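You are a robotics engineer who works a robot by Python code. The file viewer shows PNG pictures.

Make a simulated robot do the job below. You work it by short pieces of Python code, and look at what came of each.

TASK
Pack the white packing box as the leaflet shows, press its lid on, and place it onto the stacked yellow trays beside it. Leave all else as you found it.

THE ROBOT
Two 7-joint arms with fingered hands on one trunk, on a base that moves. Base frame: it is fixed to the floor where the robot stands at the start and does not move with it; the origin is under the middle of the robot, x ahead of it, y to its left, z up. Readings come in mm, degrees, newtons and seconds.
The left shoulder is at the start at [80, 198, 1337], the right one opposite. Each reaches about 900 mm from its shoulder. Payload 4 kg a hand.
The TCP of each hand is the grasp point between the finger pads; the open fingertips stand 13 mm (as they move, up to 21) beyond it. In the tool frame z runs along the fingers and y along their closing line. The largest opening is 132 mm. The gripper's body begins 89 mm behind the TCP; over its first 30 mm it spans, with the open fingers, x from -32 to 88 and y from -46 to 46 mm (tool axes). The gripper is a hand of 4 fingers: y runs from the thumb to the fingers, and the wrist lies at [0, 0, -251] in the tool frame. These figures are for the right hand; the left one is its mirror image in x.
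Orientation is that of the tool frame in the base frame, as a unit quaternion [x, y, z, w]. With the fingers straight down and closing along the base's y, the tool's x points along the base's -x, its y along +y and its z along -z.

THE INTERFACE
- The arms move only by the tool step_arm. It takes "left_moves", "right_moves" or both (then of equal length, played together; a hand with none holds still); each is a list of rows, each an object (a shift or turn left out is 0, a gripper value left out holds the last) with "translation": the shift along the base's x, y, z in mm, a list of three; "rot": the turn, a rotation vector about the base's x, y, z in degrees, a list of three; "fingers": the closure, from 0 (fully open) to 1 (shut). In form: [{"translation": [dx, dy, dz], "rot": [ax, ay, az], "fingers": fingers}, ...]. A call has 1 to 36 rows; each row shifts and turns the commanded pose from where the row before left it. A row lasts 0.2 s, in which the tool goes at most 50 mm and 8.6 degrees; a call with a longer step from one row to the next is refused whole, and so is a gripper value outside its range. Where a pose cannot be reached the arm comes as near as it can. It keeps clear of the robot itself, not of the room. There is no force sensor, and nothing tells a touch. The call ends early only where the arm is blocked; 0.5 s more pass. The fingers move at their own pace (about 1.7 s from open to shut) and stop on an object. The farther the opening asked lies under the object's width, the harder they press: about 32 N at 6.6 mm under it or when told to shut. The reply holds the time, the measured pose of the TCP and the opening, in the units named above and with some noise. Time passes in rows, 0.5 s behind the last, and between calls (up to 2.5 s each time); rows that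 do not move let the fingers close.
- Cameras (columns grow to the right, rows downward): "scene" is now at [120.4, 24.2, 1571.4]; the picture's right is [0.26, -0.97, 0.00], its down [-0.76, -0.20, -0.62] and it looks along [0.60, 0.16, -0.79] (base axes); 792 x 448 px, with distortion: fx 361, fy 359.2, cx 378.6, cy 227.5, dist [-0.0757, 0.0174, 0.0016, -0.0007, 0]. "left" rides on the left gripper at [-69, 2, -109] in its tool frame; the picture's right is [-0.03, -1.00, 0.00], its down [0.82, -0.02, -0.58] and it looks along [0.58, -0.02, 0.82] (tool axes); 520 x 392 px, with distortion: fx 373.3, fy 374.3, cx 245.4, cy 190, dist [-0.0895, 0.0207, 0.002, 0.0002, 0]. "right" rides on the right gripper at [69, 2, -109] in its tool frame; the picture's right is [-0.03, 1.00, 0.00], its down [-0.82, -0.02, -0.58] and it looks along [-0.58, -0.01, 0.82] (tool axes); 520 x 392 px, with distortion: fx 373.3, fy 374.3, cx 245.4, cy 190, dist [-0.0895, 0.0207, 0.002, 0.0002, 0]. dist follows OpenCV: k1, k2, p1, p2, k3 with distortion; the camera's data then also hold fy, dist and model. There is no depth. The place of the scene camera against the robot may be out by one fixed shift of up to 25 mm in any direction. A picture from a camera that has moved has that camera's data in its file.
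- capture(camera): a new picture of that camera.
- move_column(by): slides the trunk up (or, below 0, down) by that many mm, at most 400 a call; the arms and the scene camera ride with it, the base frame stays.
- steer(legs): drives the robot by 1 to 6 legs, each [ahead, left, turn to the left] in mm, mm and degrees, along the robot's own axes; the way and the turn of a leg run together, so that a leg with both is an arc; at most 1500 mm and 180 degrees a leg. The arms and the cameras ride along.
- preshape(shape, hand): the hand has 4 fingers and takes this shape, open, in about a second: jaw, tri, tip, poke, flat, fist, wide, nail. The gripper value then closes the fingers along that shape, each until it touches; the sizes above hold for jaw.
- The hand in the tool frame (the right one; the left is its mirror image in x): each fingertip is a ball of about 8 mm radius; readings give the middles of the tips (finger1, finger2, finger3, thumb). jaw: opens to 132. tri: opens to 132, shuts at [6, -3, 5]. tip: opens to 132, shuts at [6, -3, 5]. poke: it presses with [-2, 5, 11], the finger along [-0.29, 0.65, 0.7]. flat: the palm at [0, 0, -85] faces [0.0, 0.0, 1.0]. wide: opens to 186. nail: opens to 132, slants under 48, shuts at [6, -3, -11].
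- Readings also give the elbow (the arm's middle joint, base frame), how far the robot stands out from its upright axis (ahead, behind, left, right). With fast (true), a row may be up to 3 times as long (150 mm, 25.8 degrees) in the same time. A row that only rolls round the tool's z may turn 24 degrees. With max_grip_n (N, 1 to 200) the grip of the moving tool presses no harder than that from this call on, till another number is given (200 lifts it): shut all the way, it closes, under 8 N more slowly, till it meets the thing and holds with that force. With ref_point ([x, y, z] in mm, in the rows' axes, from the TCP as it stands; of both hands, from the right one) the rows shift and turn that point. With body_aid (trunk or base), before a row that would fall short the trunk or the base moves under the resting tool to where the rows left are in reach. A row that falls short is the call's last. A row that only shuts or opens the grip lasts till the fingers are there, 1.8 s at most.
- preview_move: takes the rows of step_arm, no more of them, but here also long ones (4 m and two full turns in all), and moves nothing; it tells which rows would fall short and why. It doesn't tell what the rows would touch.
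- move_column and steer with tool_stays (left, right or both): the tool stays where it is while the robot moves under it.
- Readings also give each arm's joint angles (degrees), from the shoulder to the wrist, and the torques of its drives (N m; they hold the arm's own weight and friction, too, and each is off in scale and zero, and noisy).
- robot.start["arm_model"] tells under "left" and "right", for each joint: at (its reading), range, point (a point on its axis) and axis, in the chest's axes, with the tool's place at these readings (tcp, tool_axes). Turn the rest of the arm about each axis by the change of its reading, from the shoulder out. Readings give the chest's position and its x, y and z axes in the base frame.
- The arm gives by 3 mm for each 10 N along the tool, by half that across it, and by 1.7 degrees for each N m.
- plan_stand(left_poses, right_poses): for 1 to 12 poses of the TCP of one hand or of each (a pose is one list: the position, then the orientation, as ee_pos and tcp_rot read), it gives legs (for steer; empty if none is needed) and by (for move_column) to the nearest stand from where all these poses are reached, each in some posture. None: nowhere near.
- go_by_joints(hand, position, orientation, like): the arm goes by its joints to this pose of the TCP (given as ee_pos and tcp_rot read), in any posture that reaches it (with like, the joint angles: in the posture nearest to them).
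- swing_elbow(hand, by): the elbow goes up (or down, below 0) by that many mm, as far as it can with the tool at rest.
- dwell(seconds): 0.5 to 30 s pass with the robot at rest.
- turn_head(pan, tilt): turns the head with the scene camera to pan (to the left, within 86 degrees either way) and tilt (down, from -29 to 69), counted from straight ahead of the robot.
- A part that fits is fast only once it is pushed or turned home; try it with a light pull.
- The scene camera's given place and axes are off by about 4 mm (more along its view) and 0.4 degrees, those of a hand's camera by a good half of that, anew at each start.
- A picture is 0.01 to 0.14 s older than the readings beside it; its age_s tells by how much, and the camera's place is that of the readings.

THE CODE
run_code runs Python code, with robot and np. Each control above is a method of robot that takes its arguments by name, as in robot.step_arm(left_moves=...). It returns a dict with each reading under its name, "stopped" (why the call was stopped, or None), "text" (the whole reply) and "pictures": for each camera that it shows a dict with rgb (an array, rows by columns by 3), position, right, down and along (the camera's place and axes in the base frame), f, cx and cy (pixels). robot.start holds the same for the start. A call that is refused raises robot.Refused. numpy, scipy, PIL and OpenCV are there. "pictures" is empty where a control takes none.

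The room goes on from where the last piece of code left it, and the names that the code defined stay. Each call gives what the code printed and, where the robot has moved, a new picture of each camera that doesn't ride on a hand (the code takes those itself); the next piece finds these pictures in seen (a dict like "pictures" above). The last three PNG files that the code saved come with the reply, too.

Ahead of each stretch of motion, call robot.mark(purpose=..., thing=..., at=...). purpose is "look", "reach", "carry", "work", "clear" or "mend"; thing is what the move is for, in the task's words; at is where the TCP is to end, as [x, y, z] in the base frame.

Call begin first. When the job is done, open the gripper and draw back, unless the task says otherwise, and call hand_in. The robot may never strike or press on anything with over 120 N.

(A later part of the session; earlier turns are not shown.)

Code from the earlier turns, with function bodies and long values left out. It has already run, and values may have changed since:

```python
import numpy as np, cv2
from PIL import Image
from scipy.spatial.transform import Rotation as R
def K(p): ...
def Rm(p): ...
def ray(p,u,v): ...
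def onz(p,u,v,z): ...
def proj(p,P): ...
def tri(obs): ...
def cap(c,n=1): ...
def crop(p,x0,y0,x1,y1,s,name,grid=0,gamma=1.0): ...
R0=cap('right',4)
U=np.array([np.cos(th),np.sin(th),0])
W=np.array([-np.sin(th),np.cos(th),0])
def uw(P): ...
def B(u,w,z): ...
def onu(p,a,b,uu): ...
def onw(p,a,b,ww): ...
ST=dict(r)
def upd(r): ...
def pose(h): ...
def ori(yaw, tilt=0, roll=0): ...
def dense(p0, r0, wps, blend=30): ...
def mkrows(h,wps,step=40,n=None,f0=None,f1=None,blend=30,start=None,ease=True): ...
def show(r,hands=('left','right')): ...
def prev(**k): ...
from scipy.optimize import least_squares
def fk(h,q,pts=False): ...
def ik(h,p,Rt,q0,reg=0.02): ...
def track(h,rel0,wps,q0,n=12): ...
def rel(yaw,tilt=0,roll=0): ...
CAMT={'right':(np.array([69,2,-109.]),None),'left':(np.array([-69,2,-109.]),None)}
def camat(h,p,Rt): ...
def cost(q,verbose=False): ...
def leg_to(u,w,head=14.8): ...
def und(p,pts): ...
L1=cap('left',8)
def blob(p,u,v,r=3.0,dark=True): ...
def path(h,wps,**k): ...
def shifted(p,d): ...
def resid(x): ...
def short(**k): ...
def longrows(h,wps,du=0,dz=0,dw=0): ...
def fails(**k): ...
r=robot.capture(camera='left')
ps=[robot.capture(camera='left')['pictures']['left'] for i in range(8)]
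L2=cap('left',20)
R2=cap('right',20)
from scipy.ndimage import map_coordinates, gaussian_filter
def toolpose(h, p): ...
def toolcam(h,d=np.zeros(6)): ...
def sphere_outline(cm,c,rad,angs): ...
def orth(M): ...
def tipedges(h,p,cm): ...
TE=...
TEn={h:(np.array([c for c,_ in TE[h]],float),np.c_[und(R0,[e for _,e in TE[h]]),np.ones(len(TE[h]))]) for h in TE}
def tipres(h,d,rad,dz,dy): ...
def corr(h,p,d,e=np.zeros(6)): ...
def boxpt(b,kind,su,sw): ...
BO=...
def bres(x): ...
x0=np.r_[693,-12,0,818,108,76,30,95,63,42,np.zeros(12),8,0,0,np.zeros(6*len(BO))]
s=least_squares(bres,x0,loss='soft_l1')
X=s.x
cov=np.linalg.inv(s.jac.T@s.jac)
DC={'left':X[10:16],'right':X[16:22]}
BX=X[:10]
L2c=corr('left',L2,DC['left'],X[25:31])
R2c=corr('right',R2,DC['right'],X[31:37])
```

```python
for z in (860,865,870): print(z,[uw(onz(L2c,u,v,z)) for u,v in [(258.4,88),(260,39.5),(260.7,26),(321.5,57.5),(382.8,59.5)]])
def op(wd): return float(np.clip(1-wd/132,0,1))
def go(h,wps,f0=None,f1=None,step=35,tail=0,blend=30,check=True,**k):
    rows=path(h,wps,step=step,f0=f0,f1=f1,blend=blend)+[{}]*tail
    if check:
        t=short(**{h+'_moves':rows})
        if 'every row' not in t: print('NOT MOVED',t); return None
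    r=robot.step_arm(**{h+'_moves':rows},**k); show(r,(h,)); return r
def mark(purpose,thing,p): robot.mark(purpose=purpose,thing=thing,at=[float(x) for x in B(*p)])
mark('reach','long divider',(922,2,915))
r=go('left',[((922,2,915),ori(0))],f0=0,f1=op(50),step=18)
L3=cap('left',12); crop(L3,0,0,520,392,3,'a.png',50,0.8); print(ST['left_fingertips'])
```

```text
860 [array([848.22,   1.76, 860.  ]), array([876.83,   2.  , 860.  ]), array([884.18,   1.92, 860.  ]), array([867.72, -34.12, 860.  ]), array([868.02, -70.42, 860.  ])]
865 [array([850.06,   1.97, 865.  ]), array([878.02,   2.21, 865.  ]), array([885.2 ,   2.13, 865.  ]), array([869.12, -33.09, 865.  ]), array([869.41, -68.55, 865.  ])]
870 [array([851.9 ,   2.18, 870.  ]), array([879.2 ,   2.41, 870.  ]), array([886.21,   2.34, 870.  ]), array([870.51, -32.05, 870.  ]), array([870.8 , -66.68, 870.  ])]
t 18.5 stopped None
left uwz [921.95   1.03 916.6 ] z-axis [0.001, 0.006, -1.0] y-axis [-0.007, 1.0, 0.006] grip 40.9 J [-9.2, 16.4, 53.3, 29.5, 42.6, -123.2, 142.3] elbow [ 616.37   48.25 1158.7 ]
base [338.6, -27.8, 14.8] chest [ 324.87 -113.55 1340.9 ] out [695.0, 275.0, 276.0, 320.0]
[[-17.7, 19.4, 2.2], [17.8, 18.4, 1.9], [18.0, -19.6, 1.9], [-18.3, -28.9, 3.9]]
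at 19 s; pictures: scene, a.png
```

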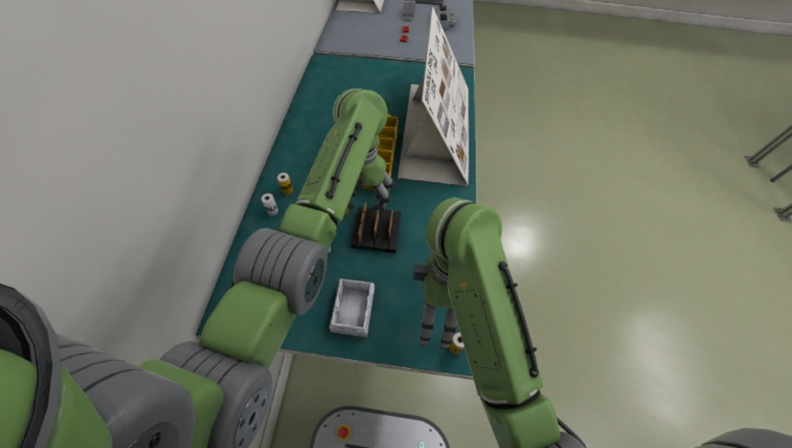

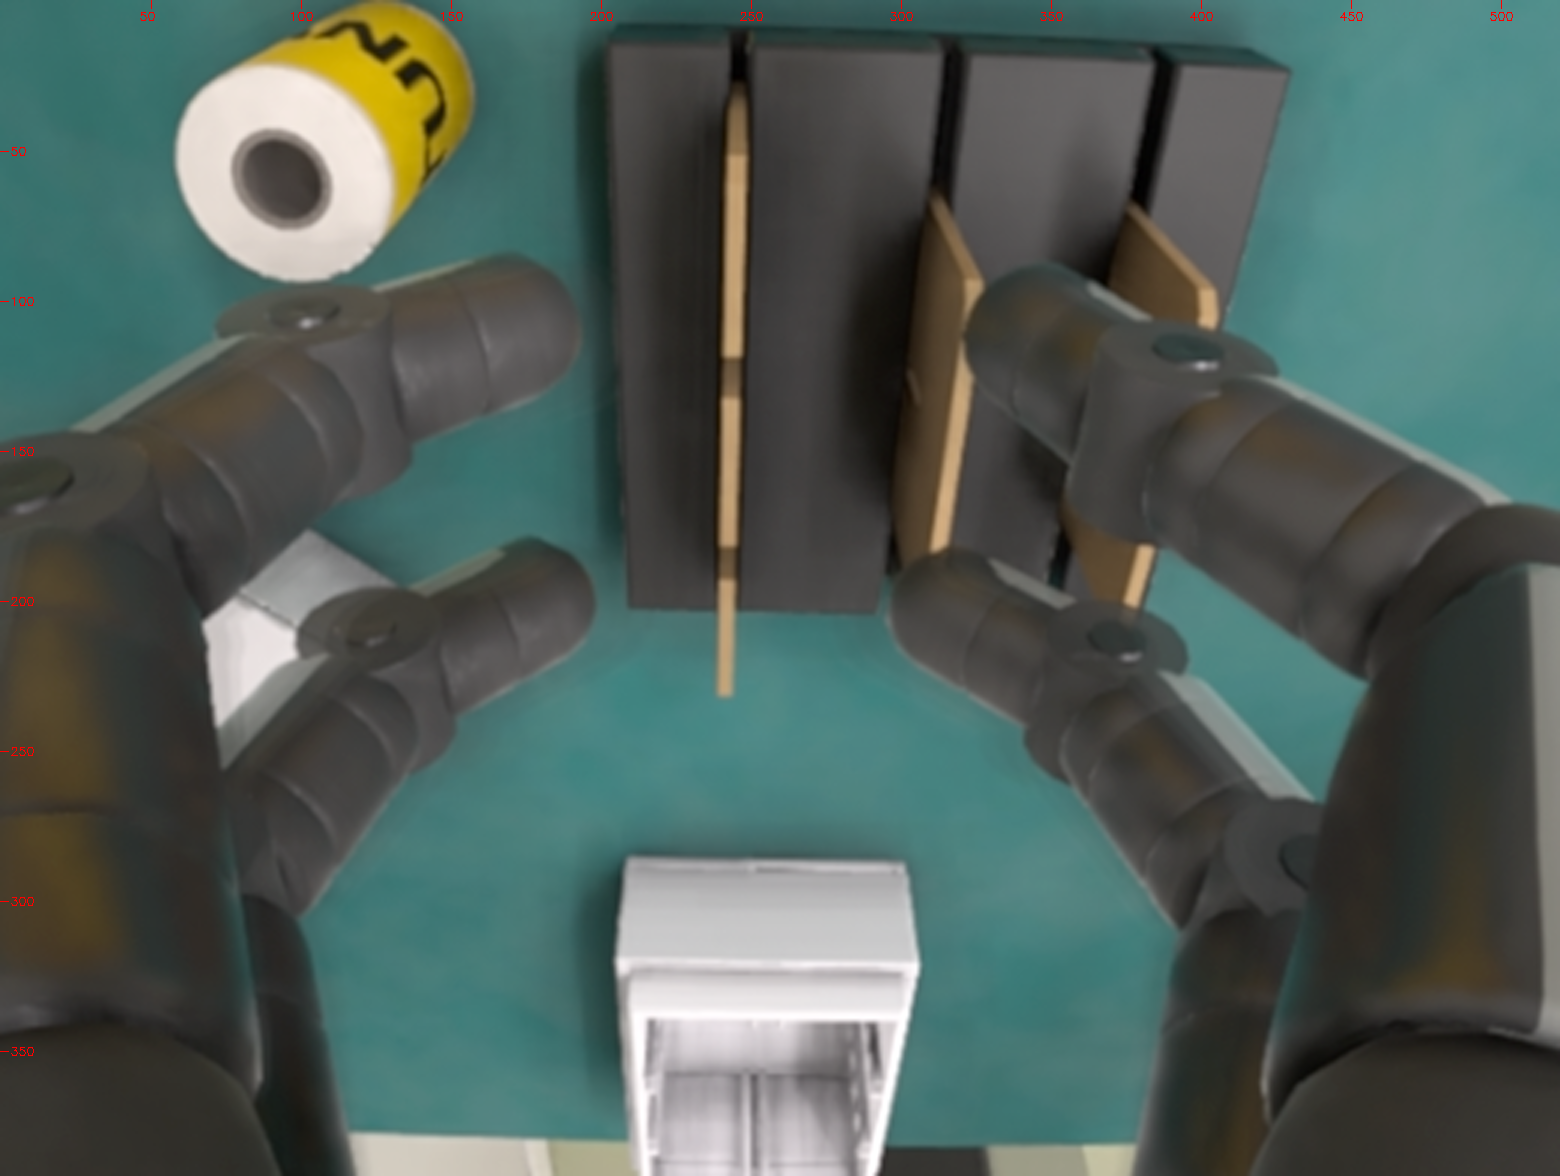

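```python
L3b=cap('left',12); print(L3b['position']-L3['position'],np.abs(L3b['rgb'].astype(int)-L3['rgb']).mean())
cm=toolcam('left',DC['left'])
def onx(cm,u,v,x):
    o,d=ray(cm,u,v); return o+d*(x-o[0])/d[0]
print('near pins',[onx(cm,u,v,-28) for u,v in [(101,104),(8,161),(396,116)]])
print('far pins',[onx(cm,u,v,8) for u,v in [(123,209),(372,213),(436,287)]])
print('open pins',[onx(cm,u,v,-28) for u,v in [(-5,110),(506,121)]],[onx(cm,u,v,8) for u,v in [(460,223)]])
crop(L3b,0,0,520,392,2,'a.png',50,0.8)
crop(L3b,200,0,440,240,6,'b.png',10,0.8)
crop(L3b,195,275,315,392,9,'c.png',10,1.5)
```

```text
[ 0.02 -0.02  0.03] 1.6579621271585556
near pins [array([-28.  ,  39.26, -16.34]), array([-28.  ,  49.03, -45.2 ]), array([-28.  , -37.02, -19.61])]
far pins [array([  8.  ,  39.65, -14.78]), array([  8.  , -40.14, -14.39]), array([  8.  , -48.94, -44.7 ])]
open pins [array([-28.  ,  66.01, -20.33]), array([-28.  , -67.4 , -19.66])] [array([  8.  , -68.01, -18.74])]
at 19 s; pictures: a.png, b.png, c.png
```

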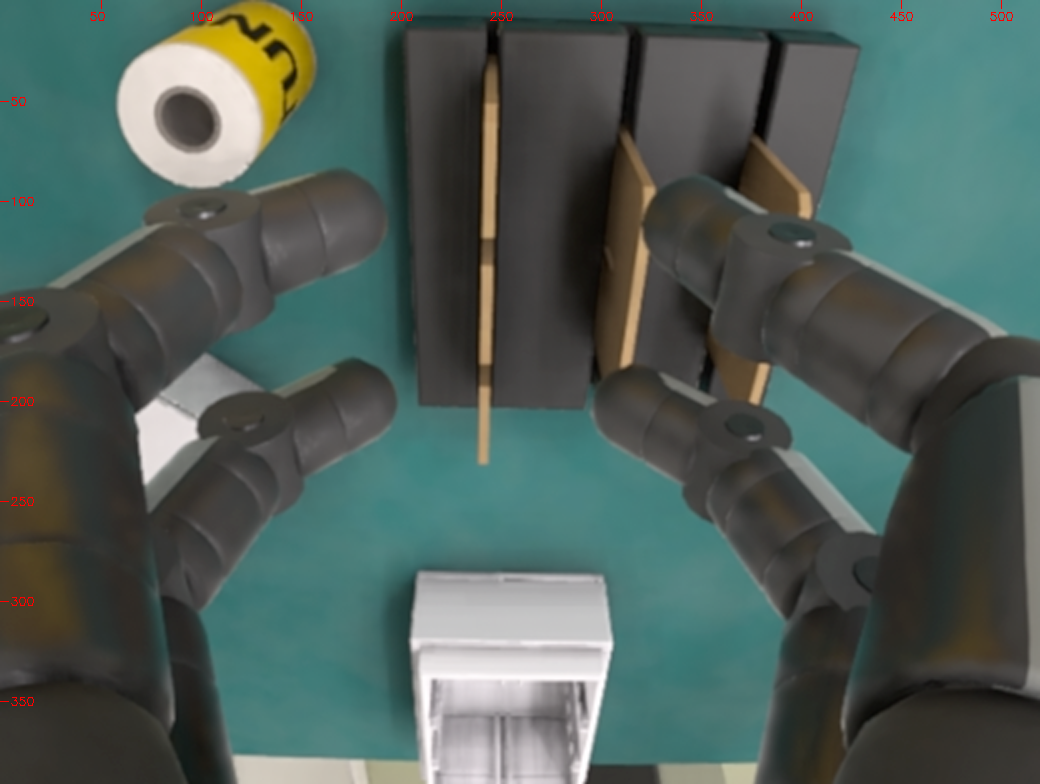

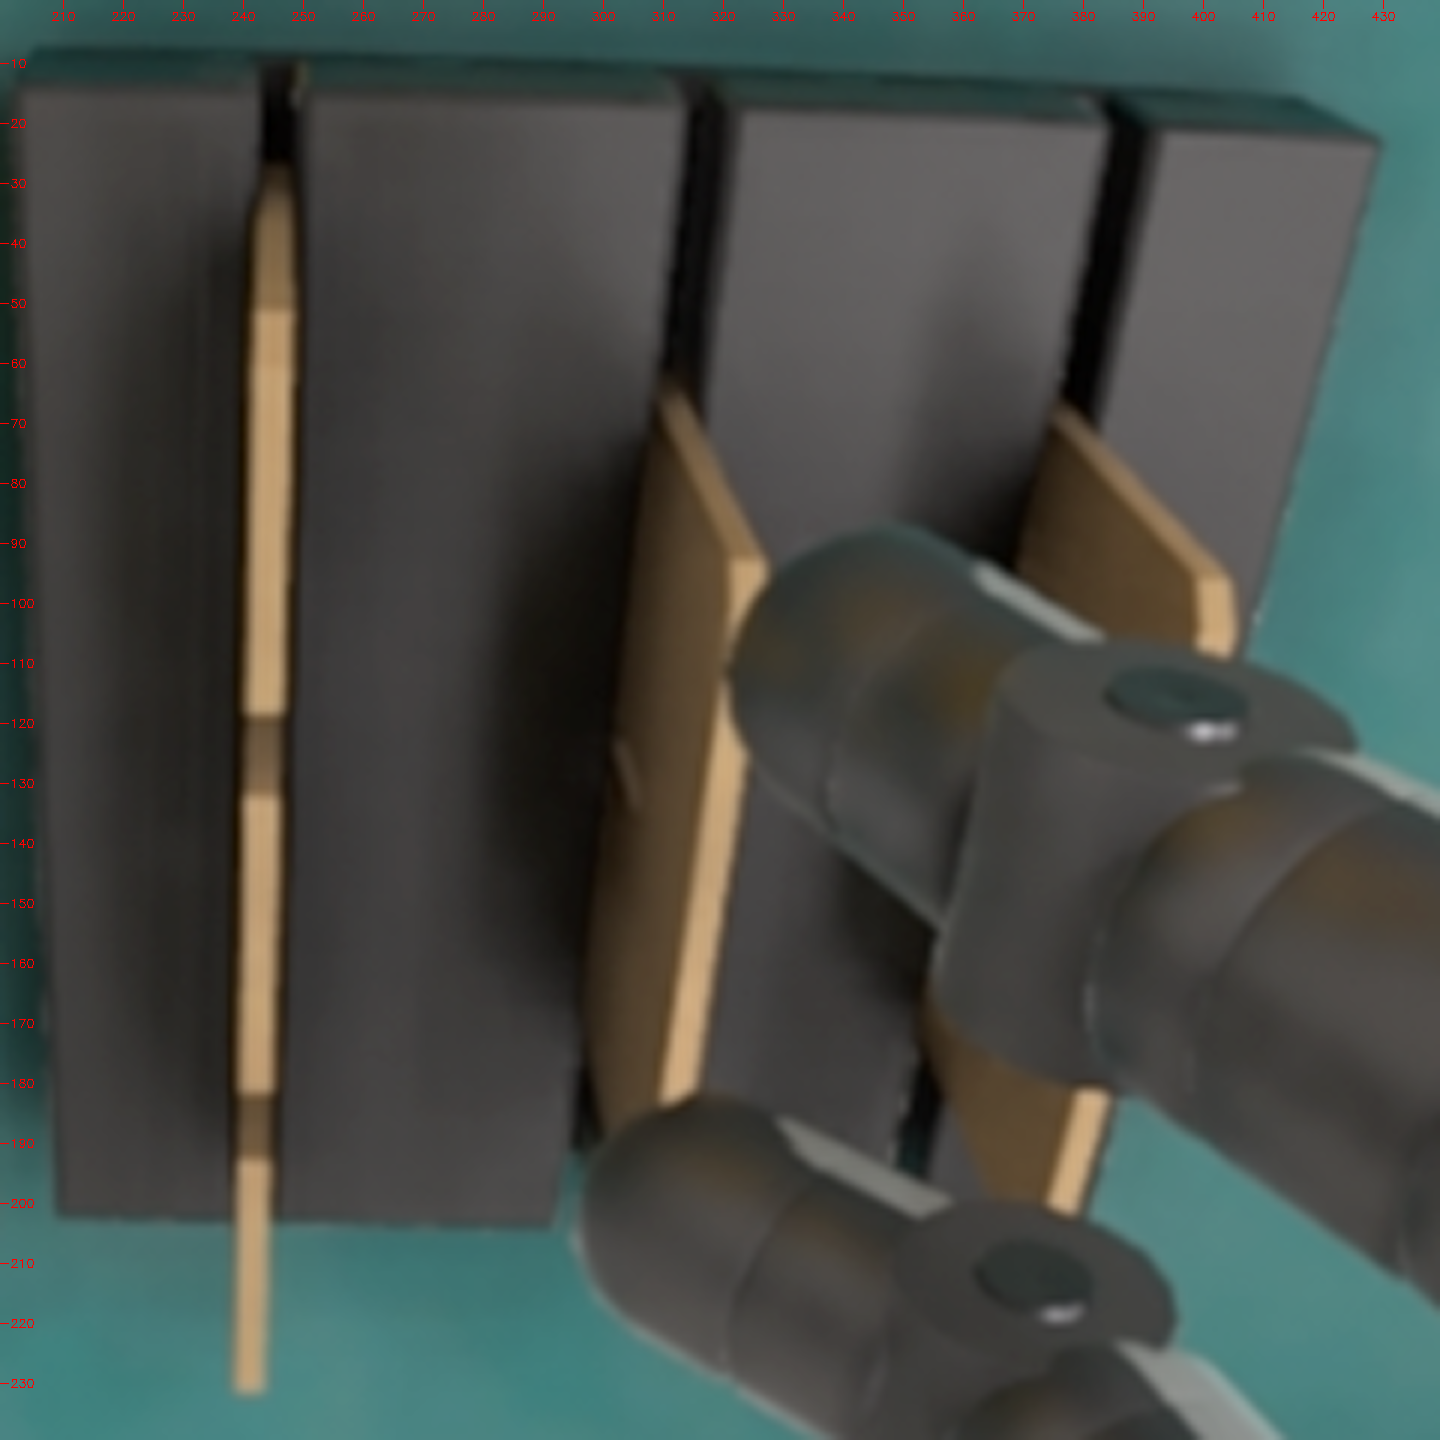

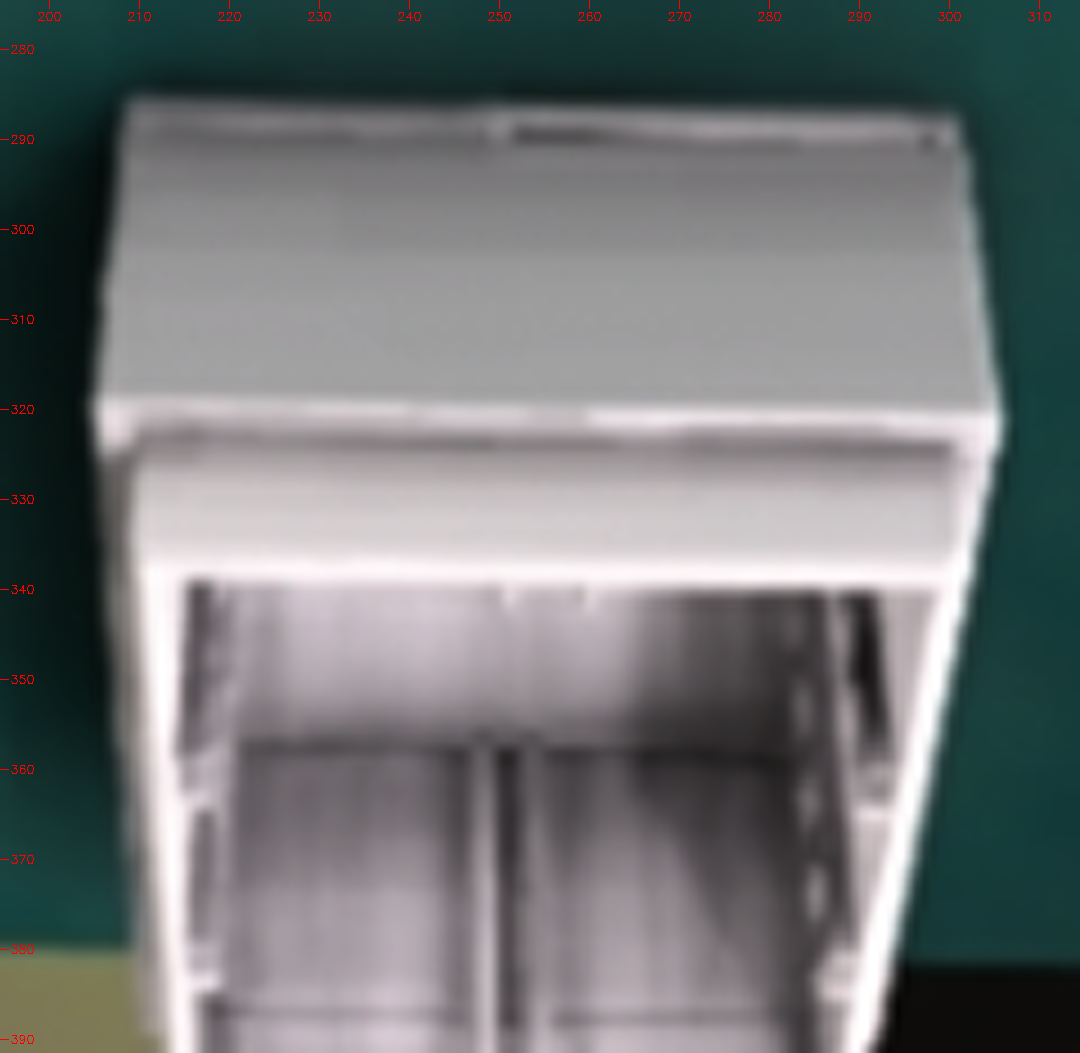

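```python
BO.append(('left',L3b,[('f',1,1,208.5,285.3),('f',1,-1,301.4,287.1),('s',1,1,204.5,318.6),('s',1,-1,306.1,320.1),('r',1,1,215.2,338.8),('r',1,-1,298.9,340.2)]))
LM={'dnear':[(0,258.5,88.8),(3,241.2,231.7)],'slotA':[(0,260.6,26.4),(3,242,181.7)],'slotB':[(0,259.8,39.2),(3,241.8,192.8)],
    'rk1':[(0,225.2,80.4),(3,208.7,202.2)],'rk2':[(0,304.9,81.9),(3,291.5,204.3)],'lidA':[(0,70.5,23),(3,102,176.3)],
    'lidtopA':[(0,80.8,208.3),(1,106.3,335)],'lidfootB':[(0,164.5,93),(1,113,311)]}
del LM['lidtopA']
def fitall():
    global X,DC,BX,CP,LP
    ks=list(LM); nb=len(BO)
    def f(x):
        out=list(bres(x[:25+6*nb])); D={'left':x[10:16],'right':x[16:22]}
        cams=[corr(h,p,D[h],x[25+6*i:31+6*i]) for i,(h,p,o) in enumerate(BO)]
        for j,k in enumerate(ks):
            P=x[25+6*nb+3*j:][:3]
            for i,u,v in LM[k]: out+=list((proj(cams[i],P)[0]-[u,v])/.5)
        return np.array(out)
    x0=np.r_[X[:25],np.zeros(6*nb),np.concatenate([tri([(BO[i][1],u,v) for i,u,v in LM[k]])[0] for k in ks])]
    s=least_squares(f,x0,loss='soft_l1'); X=s.x; DC={'left':X[10:16],'right':X[16:22]}; BX=X[:10]
    CP=[corr(h,p,DC[h],X[25+6*i:31+6*i]) for i,(h,p,o) in enumerate(BO)]
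    LP={k:uw(X[25+6*nb+3*j:][:3]) for j,k in enumerate(ks)}
    print('box',BX); print('left',X[10:16],'right',X[16:22],'tip',X[22:25]); print(X[25:25+6*nb].reshape(-1,6))
    print('sd',np.sqrt(np.diag(np.linalg.inv(s.jac.T@s.jac)))[:22])
    for j,k in enumerate(ks): print(k,LP[k],[proj(CP[i],B(*LP[k]))[0]-[u,v] for i,u,v in LM[k]])
del LM['lidfootB']
fitall()
zd=LP['slotA'][2]
print('long',[uw(onz(CP[3],u,v,zd)) for u,v in [(245,60.3),(243.5,118.8),(243.2,132),(242,181.7),(241.8,192.8),(241.2,231.7)]])
print('long far edge',[uw(onw(CP[3],u,v,2)) for u,v in [(245,51.2)]],uw(onz(CP[3],245,51.2,zd-2)))
print('short far',[uw(onz(CP[3],u,v,zd-2)) for u,v in [(324,92.5),(401.5,95)]],'near',[uw(onz(CP[0],u,v,zd)) for u,v in [(321.5,57.5),(382.8,59.5)]])
print('y2',uw(onz(CP[3],*blob(L3b,93.5,59,20),BX[3]+57)),[uw(onz(CP[3],u,v,BX[3]+57)) for u,v in [(58.5,50),(131.3,65),(88,20.5),(100,93)]])
```

```text
box [692.62 -11.28   0.31 821.58 108.98  76.4   32.37  95.81  62.47  44.87]
left [3.01 1.14 1.89 0.16 0.2  0.02] right [-3.48 -1.29  1.8  -0.03 -0.11  0.12] tip [ 7.86 -0.91 -1.23]
[[-0.27 -0.    0.06 -0.02  0.13  0.01]
 [-0.04  0.04 -0.01  0.    0.02 -0.01]
 [ 0.03 -0.08  0.04 -0.02 -0.01  0.01]
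 [ 0.3   0.04 -0.09  0.03 -0.07 -0.  ]]
sd [0.48 0.52 0.13 1.52 0.33 0.31 0.31 0.37 0.37 0.31 0.53 0.56 1.37 0.17
 0.17 0.11 0.53 0.53 1.39 0.16 0.18 0.12]
dnear [851.94   2.33 872.61] [array([-0.18, -0.02]), array([0.17, 0.02])]
slotA [886.7    2.74 875.61] [array([-0.2 , -0.02]), array([0.19, 0.02])]
slotB [880.27   2.77 875.82] [array([0.02, 0.  ]), array([-0.02, -0.  ])]
rk1 [843.83  23.05 836.44] [array([-0.15, -0.02]), array([0.15, 0.02])]
rk2 [844.49 -29.56 837.47] [array([-0.42, -0.03]), array([0.39, 0.03])]
lidA [887.37  71.69 874.65] [array([56.91,  0.09]), array([-1.39, -0.07])]
long [array([944.84,   3.09, 875.61]), array([919.56,   3.  , 875.61]), array([913.22,   2.96, 875.61]), array([886.71,   2.83, 875.61]), array([880.12,   2.76, 875.61]), array([854.64,   2.46, 875.61])]
long far edge [array([906.28,   2.  , 716.4 ])] [947.89   3.18 873.61]
short far [array([931.87, -30.68, 873.61]), array([932.29, -64.32, 873.61])] near [array([871.62, -30.86, 875.61]), array([871.89, -64.54, 875.61])]
y2 [945.07  62.54 878.58] [array([948.74,  75.92, 878.58]), array([942.97,  47.83, 878.58]), array([959.68,  62.06, 878.58]), array([931.21,  62.47, 878.58])]
at 19 s; pictures: none, as the robot has not moved
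```

```python
mark('reach','long divider',(908,2.9,874))
r=go('left',[((908,2.9,893),ori(0.35))],f1=0.80,step=8)
print(ST['left_fingertips'])
L4=cap('left',8); crop(L4,0,0,520,392,2,'a.png',50,0.8)
```

```text
t 20.2 stopped None
left uwz [909.08   4.01 892.1 ] z-axis [-0.001, -0.006, -1.0] y-axis [-0.007, 1.0, -0.006] grip 25.0 J [-8.9, 12.1, 53.5, 32.0, 41.4, -120.4, 140.4] elbow [ 601.23   51.22 1142.  ]
base [338.6, -27.8, 14.8] chest [ 324.77 -113.53 1340.9 ] out [681.0, 275.0, 275.0, 320.0]
[[-17.4, 21.2, 6.6], [18.0, 21.1, 5.5], [18.4, -20.5, 5.5], [-18.4, -20.8, 5.7]]
at 20 s; pictures: scene, a.png
```

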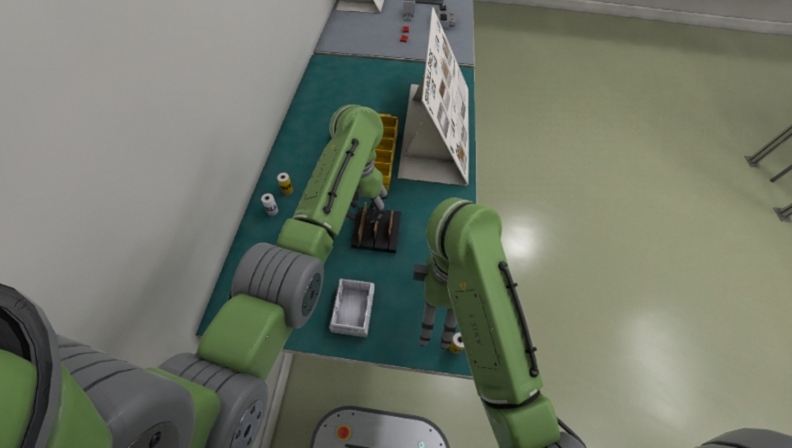

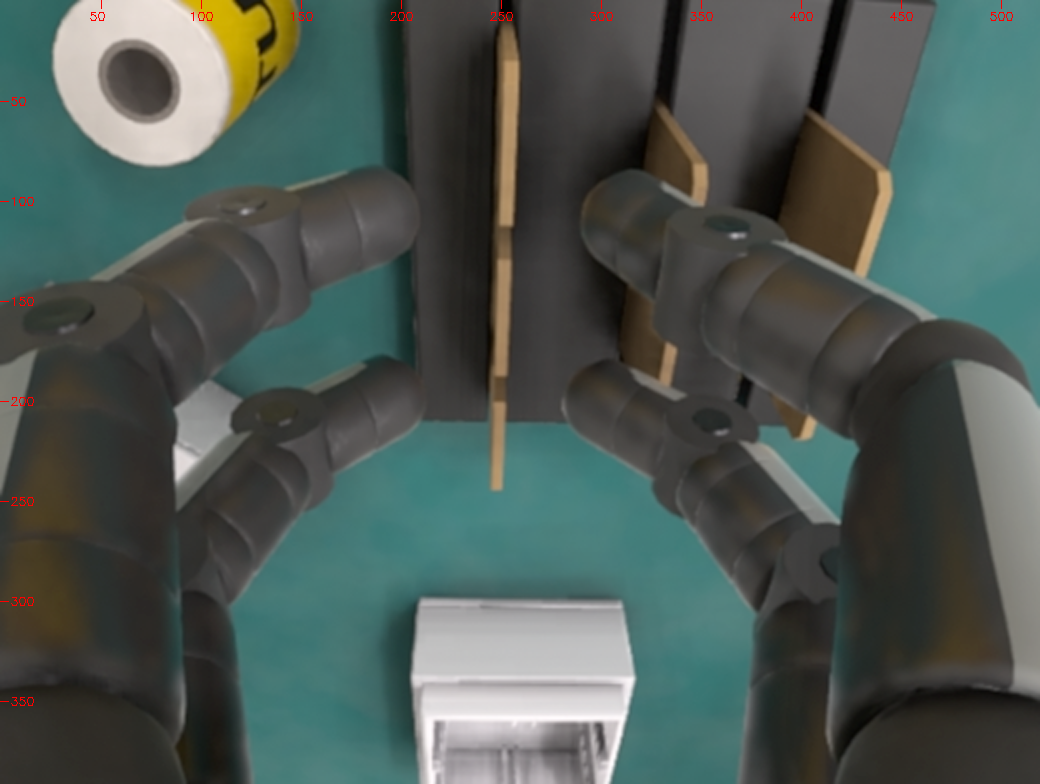

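```python
def tshow(h,p):
    tp,M=toolpose(h,p); print(h,uw(tp),'z',np.round(uw(M[:,2]),4).tolist(),'y',np.round(uw(M[:,1]),4).tolist()); return tp,M
for p in (L2,L3,L3b,L4): tshow('left',p)
for p in (R2,cap('right')): tshow('right',p)
r=robot.capture(camera='left'); print(r['text'][:1500]); print(r['taken'])
cm=toolcam('left',DC['left'])
print('near pins',[onx(cm,u,v,-28) for u,v in [(121,102),(29,157),(366,112)]])
print('far pins',[onx(cm,u,v,8) for u,v in [(139,206),(355,209)]])
L4c=corr('left',L4,DC['left'])
print([uw(onz(L4c,u,v,875.7)) for u,v in [(252.5,113),(250,187.5),(249.5,200),(248,244)]])
```

```text
left [862.12   8.83 971.03] z [-0.002, 0.0029, -1.0] y [0.0039, 1.0, 0.0029]
left [921.61   1.41 917.58] z [-0.0016, 0.0014, -1.0] y [-0.0044, 1.0, 0.0014]
left [921.64   1.39 917.6 ] z [-0.0015, 0.0014, -1.0] y [-0.0044, 1.0, 0.0014]
left [909.22   5.52 892.53] z [0.0012, -0.0037, -1.0] y [-0.0046, 1.0, -0.0037]
right [ 687.01 -176.13  945.72] z [0.0071, -0.0029, -1.0] y [-1.0, -0.0022, -0.0071]
right [ 685.75 -177.67  945.89] z [0.0039, -0.0031, -1.0] y [-1.0, -0.002, -0.0039]
taken

near pins [array([-28.  ,  34.29, -15.13]), array([-28.  ,  45.3 , -43.71]), array([-28.  , -29.45, -18.04])]
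far pins [array([  8.  ,  34.87, -13.1 ]), array([  8.  , -34.89, -12.54])]
[array([920.69,   4.16, 875.7 ]), array([888.32,   3.85, 875.7 ]), array([882.01,   3.82, 875.7 ]), array([857.09,   3.59, 875.7 ])]
at 20 s; pictures: none, as the robot has not moved
```

```python
CMD={'left':(B(907.7,4.3,892.3),R.from_rotvec(U*-0.004)*ori(0.33)),'right':(B(686.6,-176.4,945.8),R.from_rotvec(W*-0.006+U*-0.003)*ori(90.08))}
def rowsfor(h,wps,**k): return mkrows(h,[(B(*p),o) for p,o in wps],start=k.pop('start',CMD[h]),**k)
def seq(h,segs):
    # segs: list of dicts(wps=,step=,f0=,f1=) or raw row lists
    rows=[]; st=CMD[h]
    for sg in segs:
        if isinstance(sg,list): rows+=sg; continue
        sg=dict(sg); w_=sg.pop('wps'); rows+=rowsfor(h,w_,start=st,**sg); st=(B(*w_[-1][0]),w_[-1][1])
    return rows
def run(left=None,right=None,check=True,**k):
    a={}
    n=max(len(x) for x in (left,right) if x is not None)
    for h,x in (('left',left),('right',right)):
        if x is not None: a[h+'_moves']=x+[{'translation':[0,0,0]}]*(n-len(x))
    if check:
        t=short(**a)
        if 'every row' not in t: print('NOT MOVED',t); return None
    r=upd(robot.step_arm(**a,**k)); print('t',r['clock'],'rows',n,'stopped',r['stopped'])
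    for h,x in (('left',left),('right',right)):
        if x is None: continue
        p,q=CMD[h]
        for row in x:
            p=p+np.array(row.get('translation',[0,0,0])); q=R.from_rotvec(np.radians(row.get('rot',[0,0,0])))*q
        CMD[h]=(p,q); mp,mq=pose(h)
        print(h,'cmd',uw(p),'meas-cmd',uw(mp-p),'rot',uw(np.degrees((mq*q.inv()).as_rotvec())),'grip',ST[h+'_grip_width'],'J',ST[h+'_joint angles']); print('   tips',ST[h+'_fingertips'],'torq',ST[h+'_joint torques'])
    return r
def look(h,n=10):
    p=cap(h,n); tp,M=toolpose(h,p); cp,cq=CMD[h]
    print(h,'cam-cmd',uw(tp-cp),uw(np.degrees((R.from_matrix(M)*cq.inv()).as_rotvec())))
    c=toolcam(h,DC[h]); q=dict(p); Mc=cq.as_matrix(); q['position']=cp+Mc@c['position']; q['right'],q['down'],q['along']=(Mc@Rm(c).T).T
    q['raw']=p; q['cmd']=CMD[h]; return q
mark('reach','long divider',(908,2.9,875.3))
r=run(left=seq('left',[dict(wps=[((908,2.9,875.3),ori(0.35))],step=6,f1=0.89),[{'fingers':1.0}]]))
L5=look('left'); crop(L5,0,0,520,392,2,'a.png',50,0.8)
```

```text
t 22.6 rows 6 stopped None
left cmd [908.    2.9 875.3] meas-cmd [0.89 0.75 0.  ] rot [-0.34  0.04  0.02] grip 0.0 J [-9.0, 12.8, 50.7, 31.9, 39.5, -117.1, 138.7]
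   tips [[-18.2, 6.2, 4.5], [18.5, 5.8, 5.1], [17.8, -5.8, 3.6], [-18.2, -4.7, 4.8]] torq [-1.48, 17.15, 12.03, 7.57, 0.18, 0.02, 0.08]
left cam-cmd [0.49 1.26 0.49] [-0.43  0.06 -0.14]
at 23 s; pictures: scene, a.png
```

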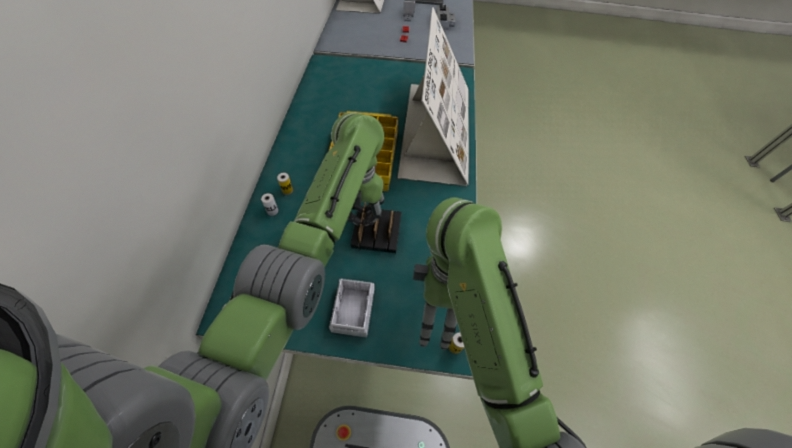

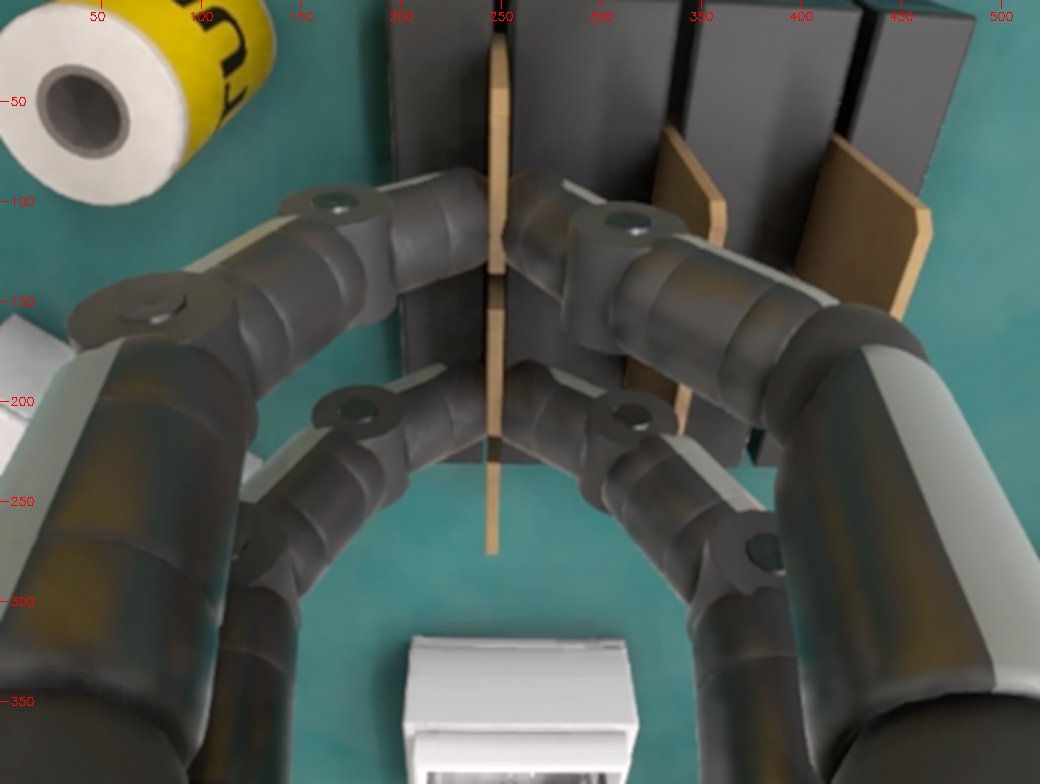

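```python
mark('carry','long divider',(700.7,-11.3,927))
r=run(left=seq('left',[dict(wps=[((908,2.9,932),ori(0.35)),((730,-9,936),ori(0.33)),((700.7,-11.3,927),ori(0.31))],step=24,blend=22)]))
L6=look('left',12); R3=look('right',12); crop(L6,0,0,520,392,3,'a.png',50,1); crop(R3,130,180,370,392,6,'b.png',10,1)
```

```text
t 25.9 rows 14 stopped None
left cmd [700.7 -11.3 927. ] meas-cmd [ 1.85 -1.07 -0.6 ] rot [-0.36 -0.07  0.06] grip 0.0 J [-17.7, -48.1, 88.2, 67.5, 52.0, -137.0, 159.8]
   tips [[-17.5, 7.3, 4.1], [18.5, 5.8, 5.1], [17.3, -5.1, 4.0], [-18.2, -5.2, 4.8]] torq [-1.1, 5.73, 10.78, 7.88, 0.24, -0.07, 0.04]
left cam-cmd [-0.89 -0.01 -0.03] [-0.3  -0.03 -0.14]
right cam-cmd [-1.04 -1.23  0.19] [-0.01  0.12  0.03]
at 26 s; pictures: scene, a.png, b.png
```

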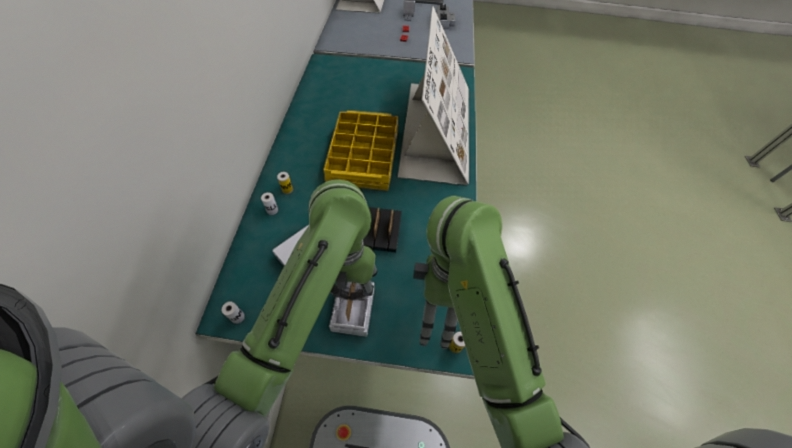

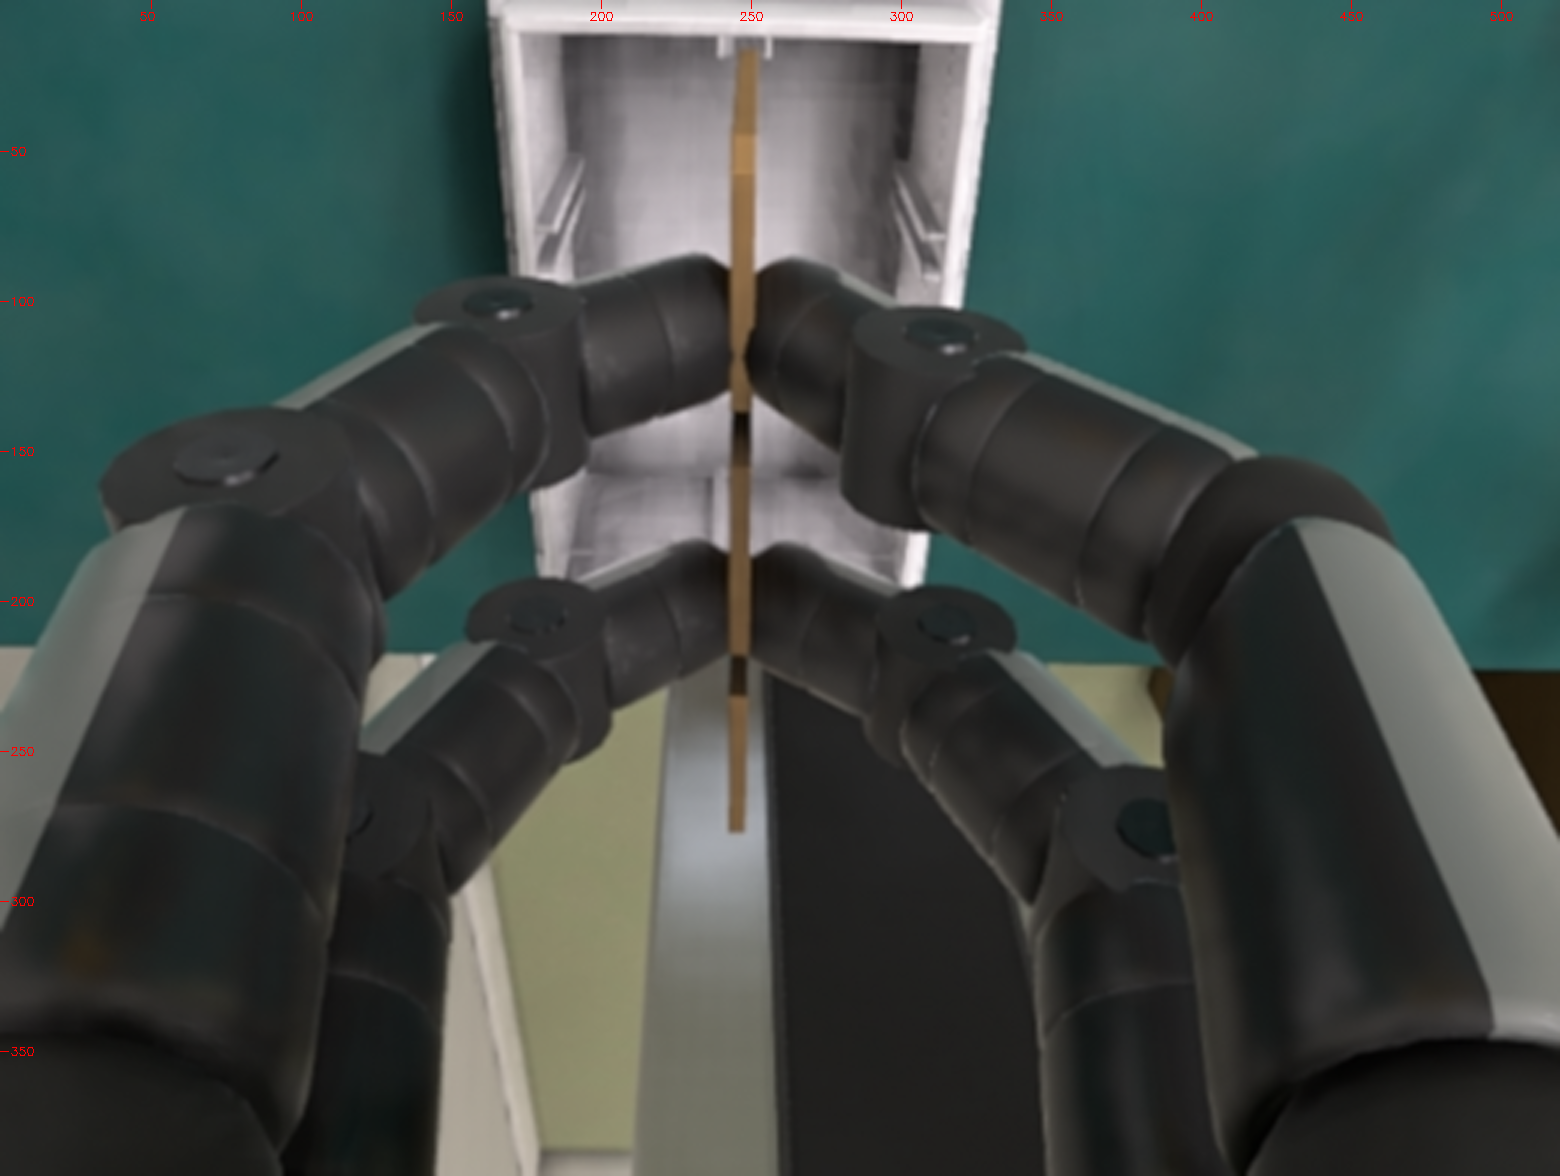

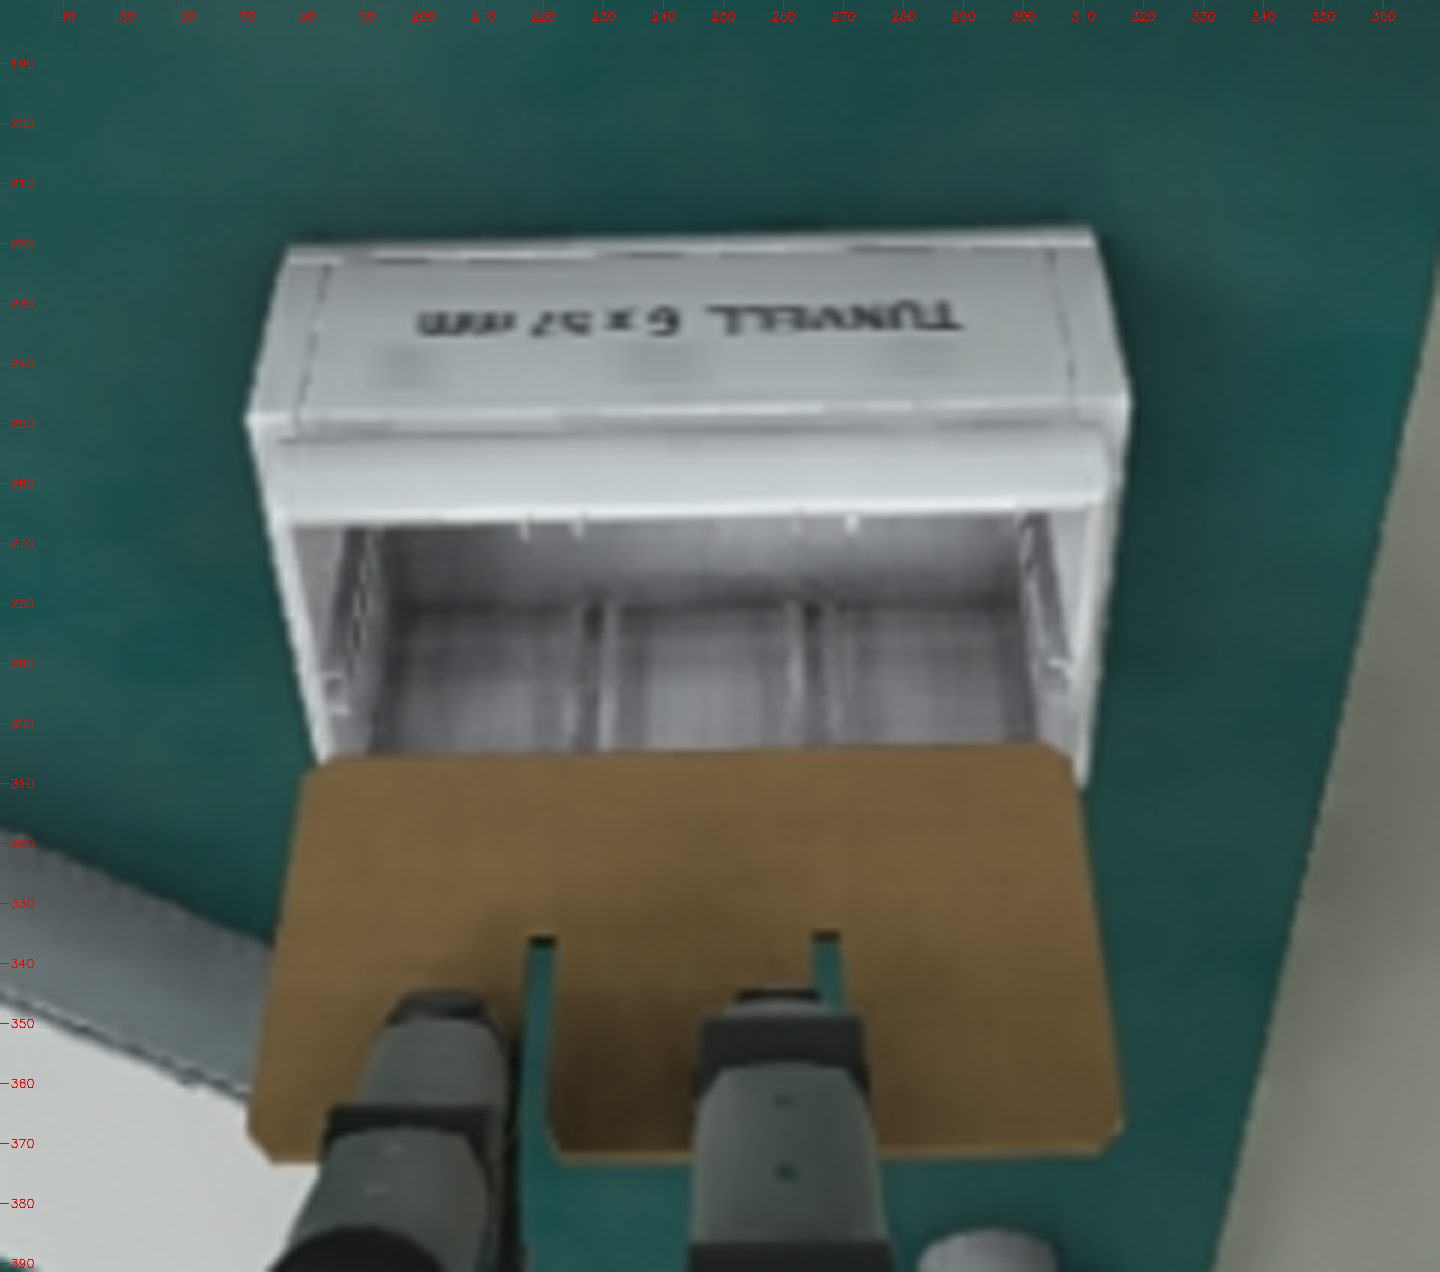

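```python
def refit(p,obs,sp=1.0,sr=0.25,b=None,verbose=True):
    # nudge a picture's pose so that known box points land where they are seen
    b=BX if b is None else b
    P=np.array([boxpt(b,*o[:3]) if isinstance(o[0],str) else B(*o[:3]) for o in obs]); uv=np.array([o[3:] for o in obs],float)
    def mk(e):
        q=dict(p); Q=R.from_rotvec(np.radians(e[3:])).as_matrix(); q['position']=p['position']+e[:3]; q['right'],q['down'],q['along']=(Q@Rm(p).T).T; return q
    s=least_squares(lambda e:np.r_[((proj(mk(e),P)-uv)/.4).ravel(),e[:3]/sp,e[3:]/sr],np.zeros(6),loss='soft_l1')
    if verbose: print('refit',uw(s.x[:3]),uw(s.x[3:]),'res px',(s.fun[:-6]*.4).round(1))
    return mk(s.x)
R3c=refit(R3,[('r',1,-1,178.5,267),('r',-1,-1,311.2,263.8),('f',1,-1,177.5,220.2),('f',-1,-1,311.5,217),('s',1,-1,170.3,248.3),('s',-1,-1,318.2,245.3)])
for u,v in [(180,308.3),(184.5,305.7),(303.7,303.2),(308.3,306.2),(170.7,368.7),(317,367),(219.8,335.7),(267.3,334.7),(240,371.2)]: print(uw(onw(R3c,u,v,-12.8)))
crop(L6,150,0,350,70,8,'a.png',10,1.6); crop(L6,170,140,320,200,8,'b.png',10,1.6)
```

```text
refit [ 0.14 -0.04  0.64] [ 0.05  0.11 -0.1 ] res px [-0.2  0.1 -0.3  0.6 -0.2 -0.1  0.5 -0.   0.4 -0.1  0.  -0.3]
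[741.49 -12.8  880.18]
[738.42 -12.8  877.84]
[649.35 -12.8  877.1 ]
[646.27 -12.8  879.9 ]
[740.95 -12.8  927.63]
[646.68 -12.8  927.51]
[710.45 -12.8  903.47]
[677.57 -12.8  903.14]
[696.07 -12.8  929.44]
at 26 s; pictures: a.png, b.png
```

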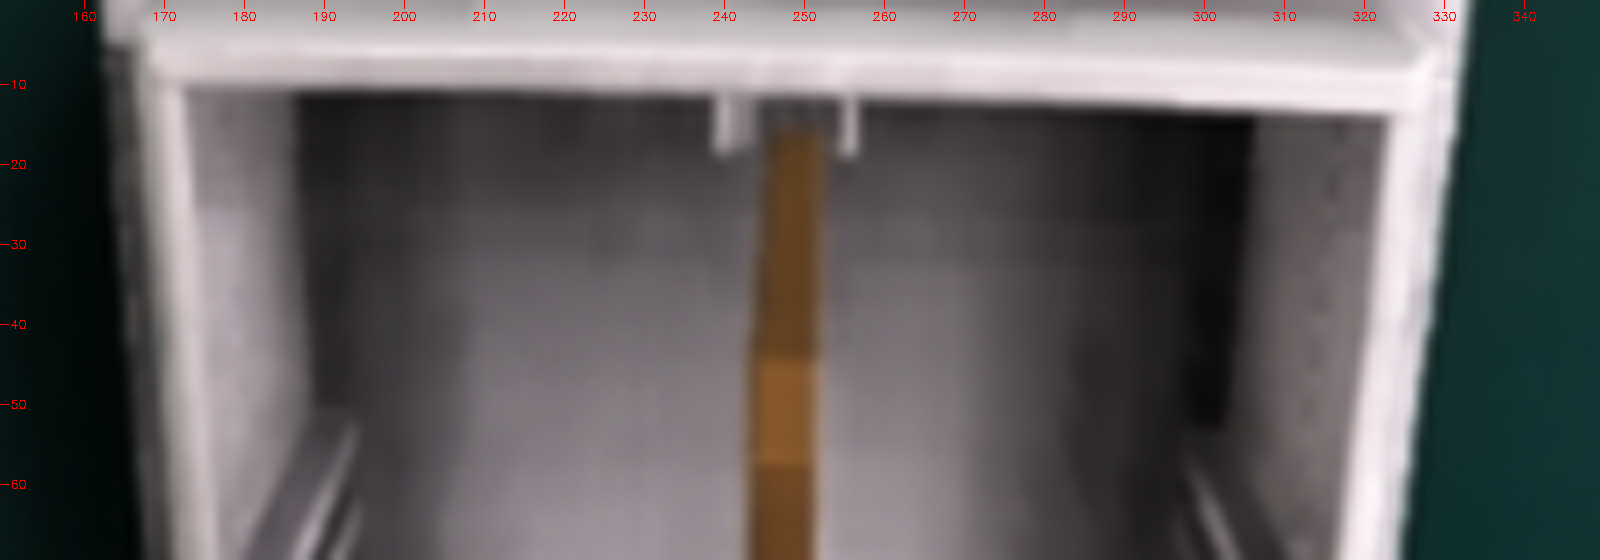

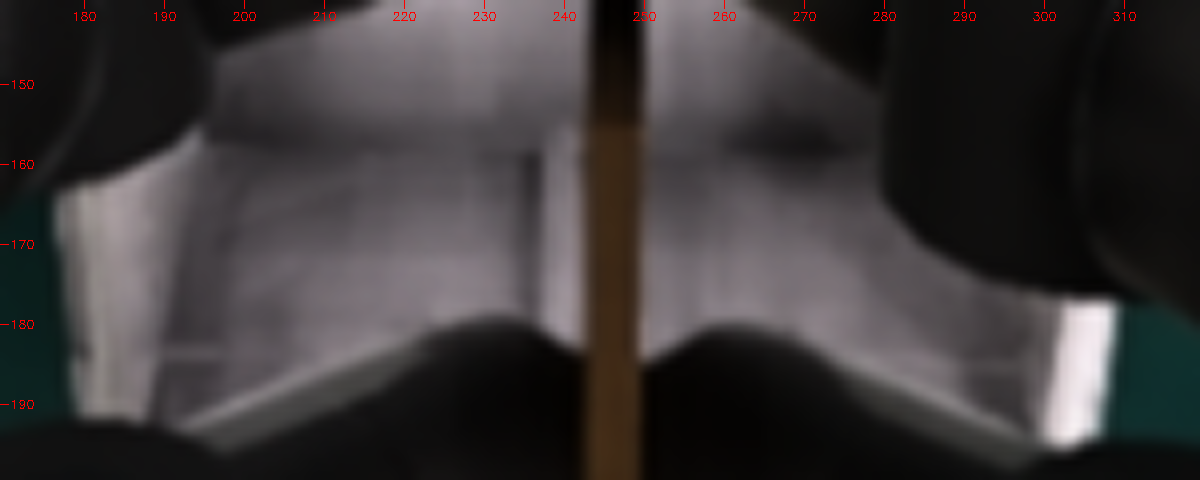

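```python
CMD['left']=(CMD['left'][0],R.from_rotvec(np.radians(-0.33)*U)*CMD['left'][1])
mark('carry','long divider',(699.4,-11.3,875))
r=run(left=seq('left',[dict(wps=[((699.4,-11.3,921),ori(0.31)),((699.4,-11.3,875.5),ori(0.31))],step=7,blend=2)]))
L7=look('left',8); R4=look('right',12); crop(L7,0,0,520,392,2,'a.png',50,1); crop(R4,130,180,370,392,6,'b.png',10,1)
```

```text
t 28.8 rows 10 stopped stopped in row 10 (left hand): the arm was blocked; the commanded pose is now the measured one
left cmd [699.4 -11.3 875.5] meas-cmd [ 7.81 -0.65 37.1 ] rot [ 0.17 -1.41 -0.05] grip 2.0 J [-18.1, -46.9, 85.2, 67.9, 48.0, -132.3, 156.8]
   tips [[-17.5, 7.3, 4.1], [18.4, 6.3, 4.2], [18.0, -4.6, 3.2], [-18.0, -4.2, 2.8]] torq [-1.09, 5.33, 9.68, 7.13, 0.13, -0.03, -0.02]
left cam-cmd [ 7.13  0.3  36.94] [ 0.13 -1.41 -0.19]
right cam-cmd [-1.08 -1.3  -0.21] [-0.01  0.08  0.02]
at 29 s; pictures: scene, a.png, b.png
```

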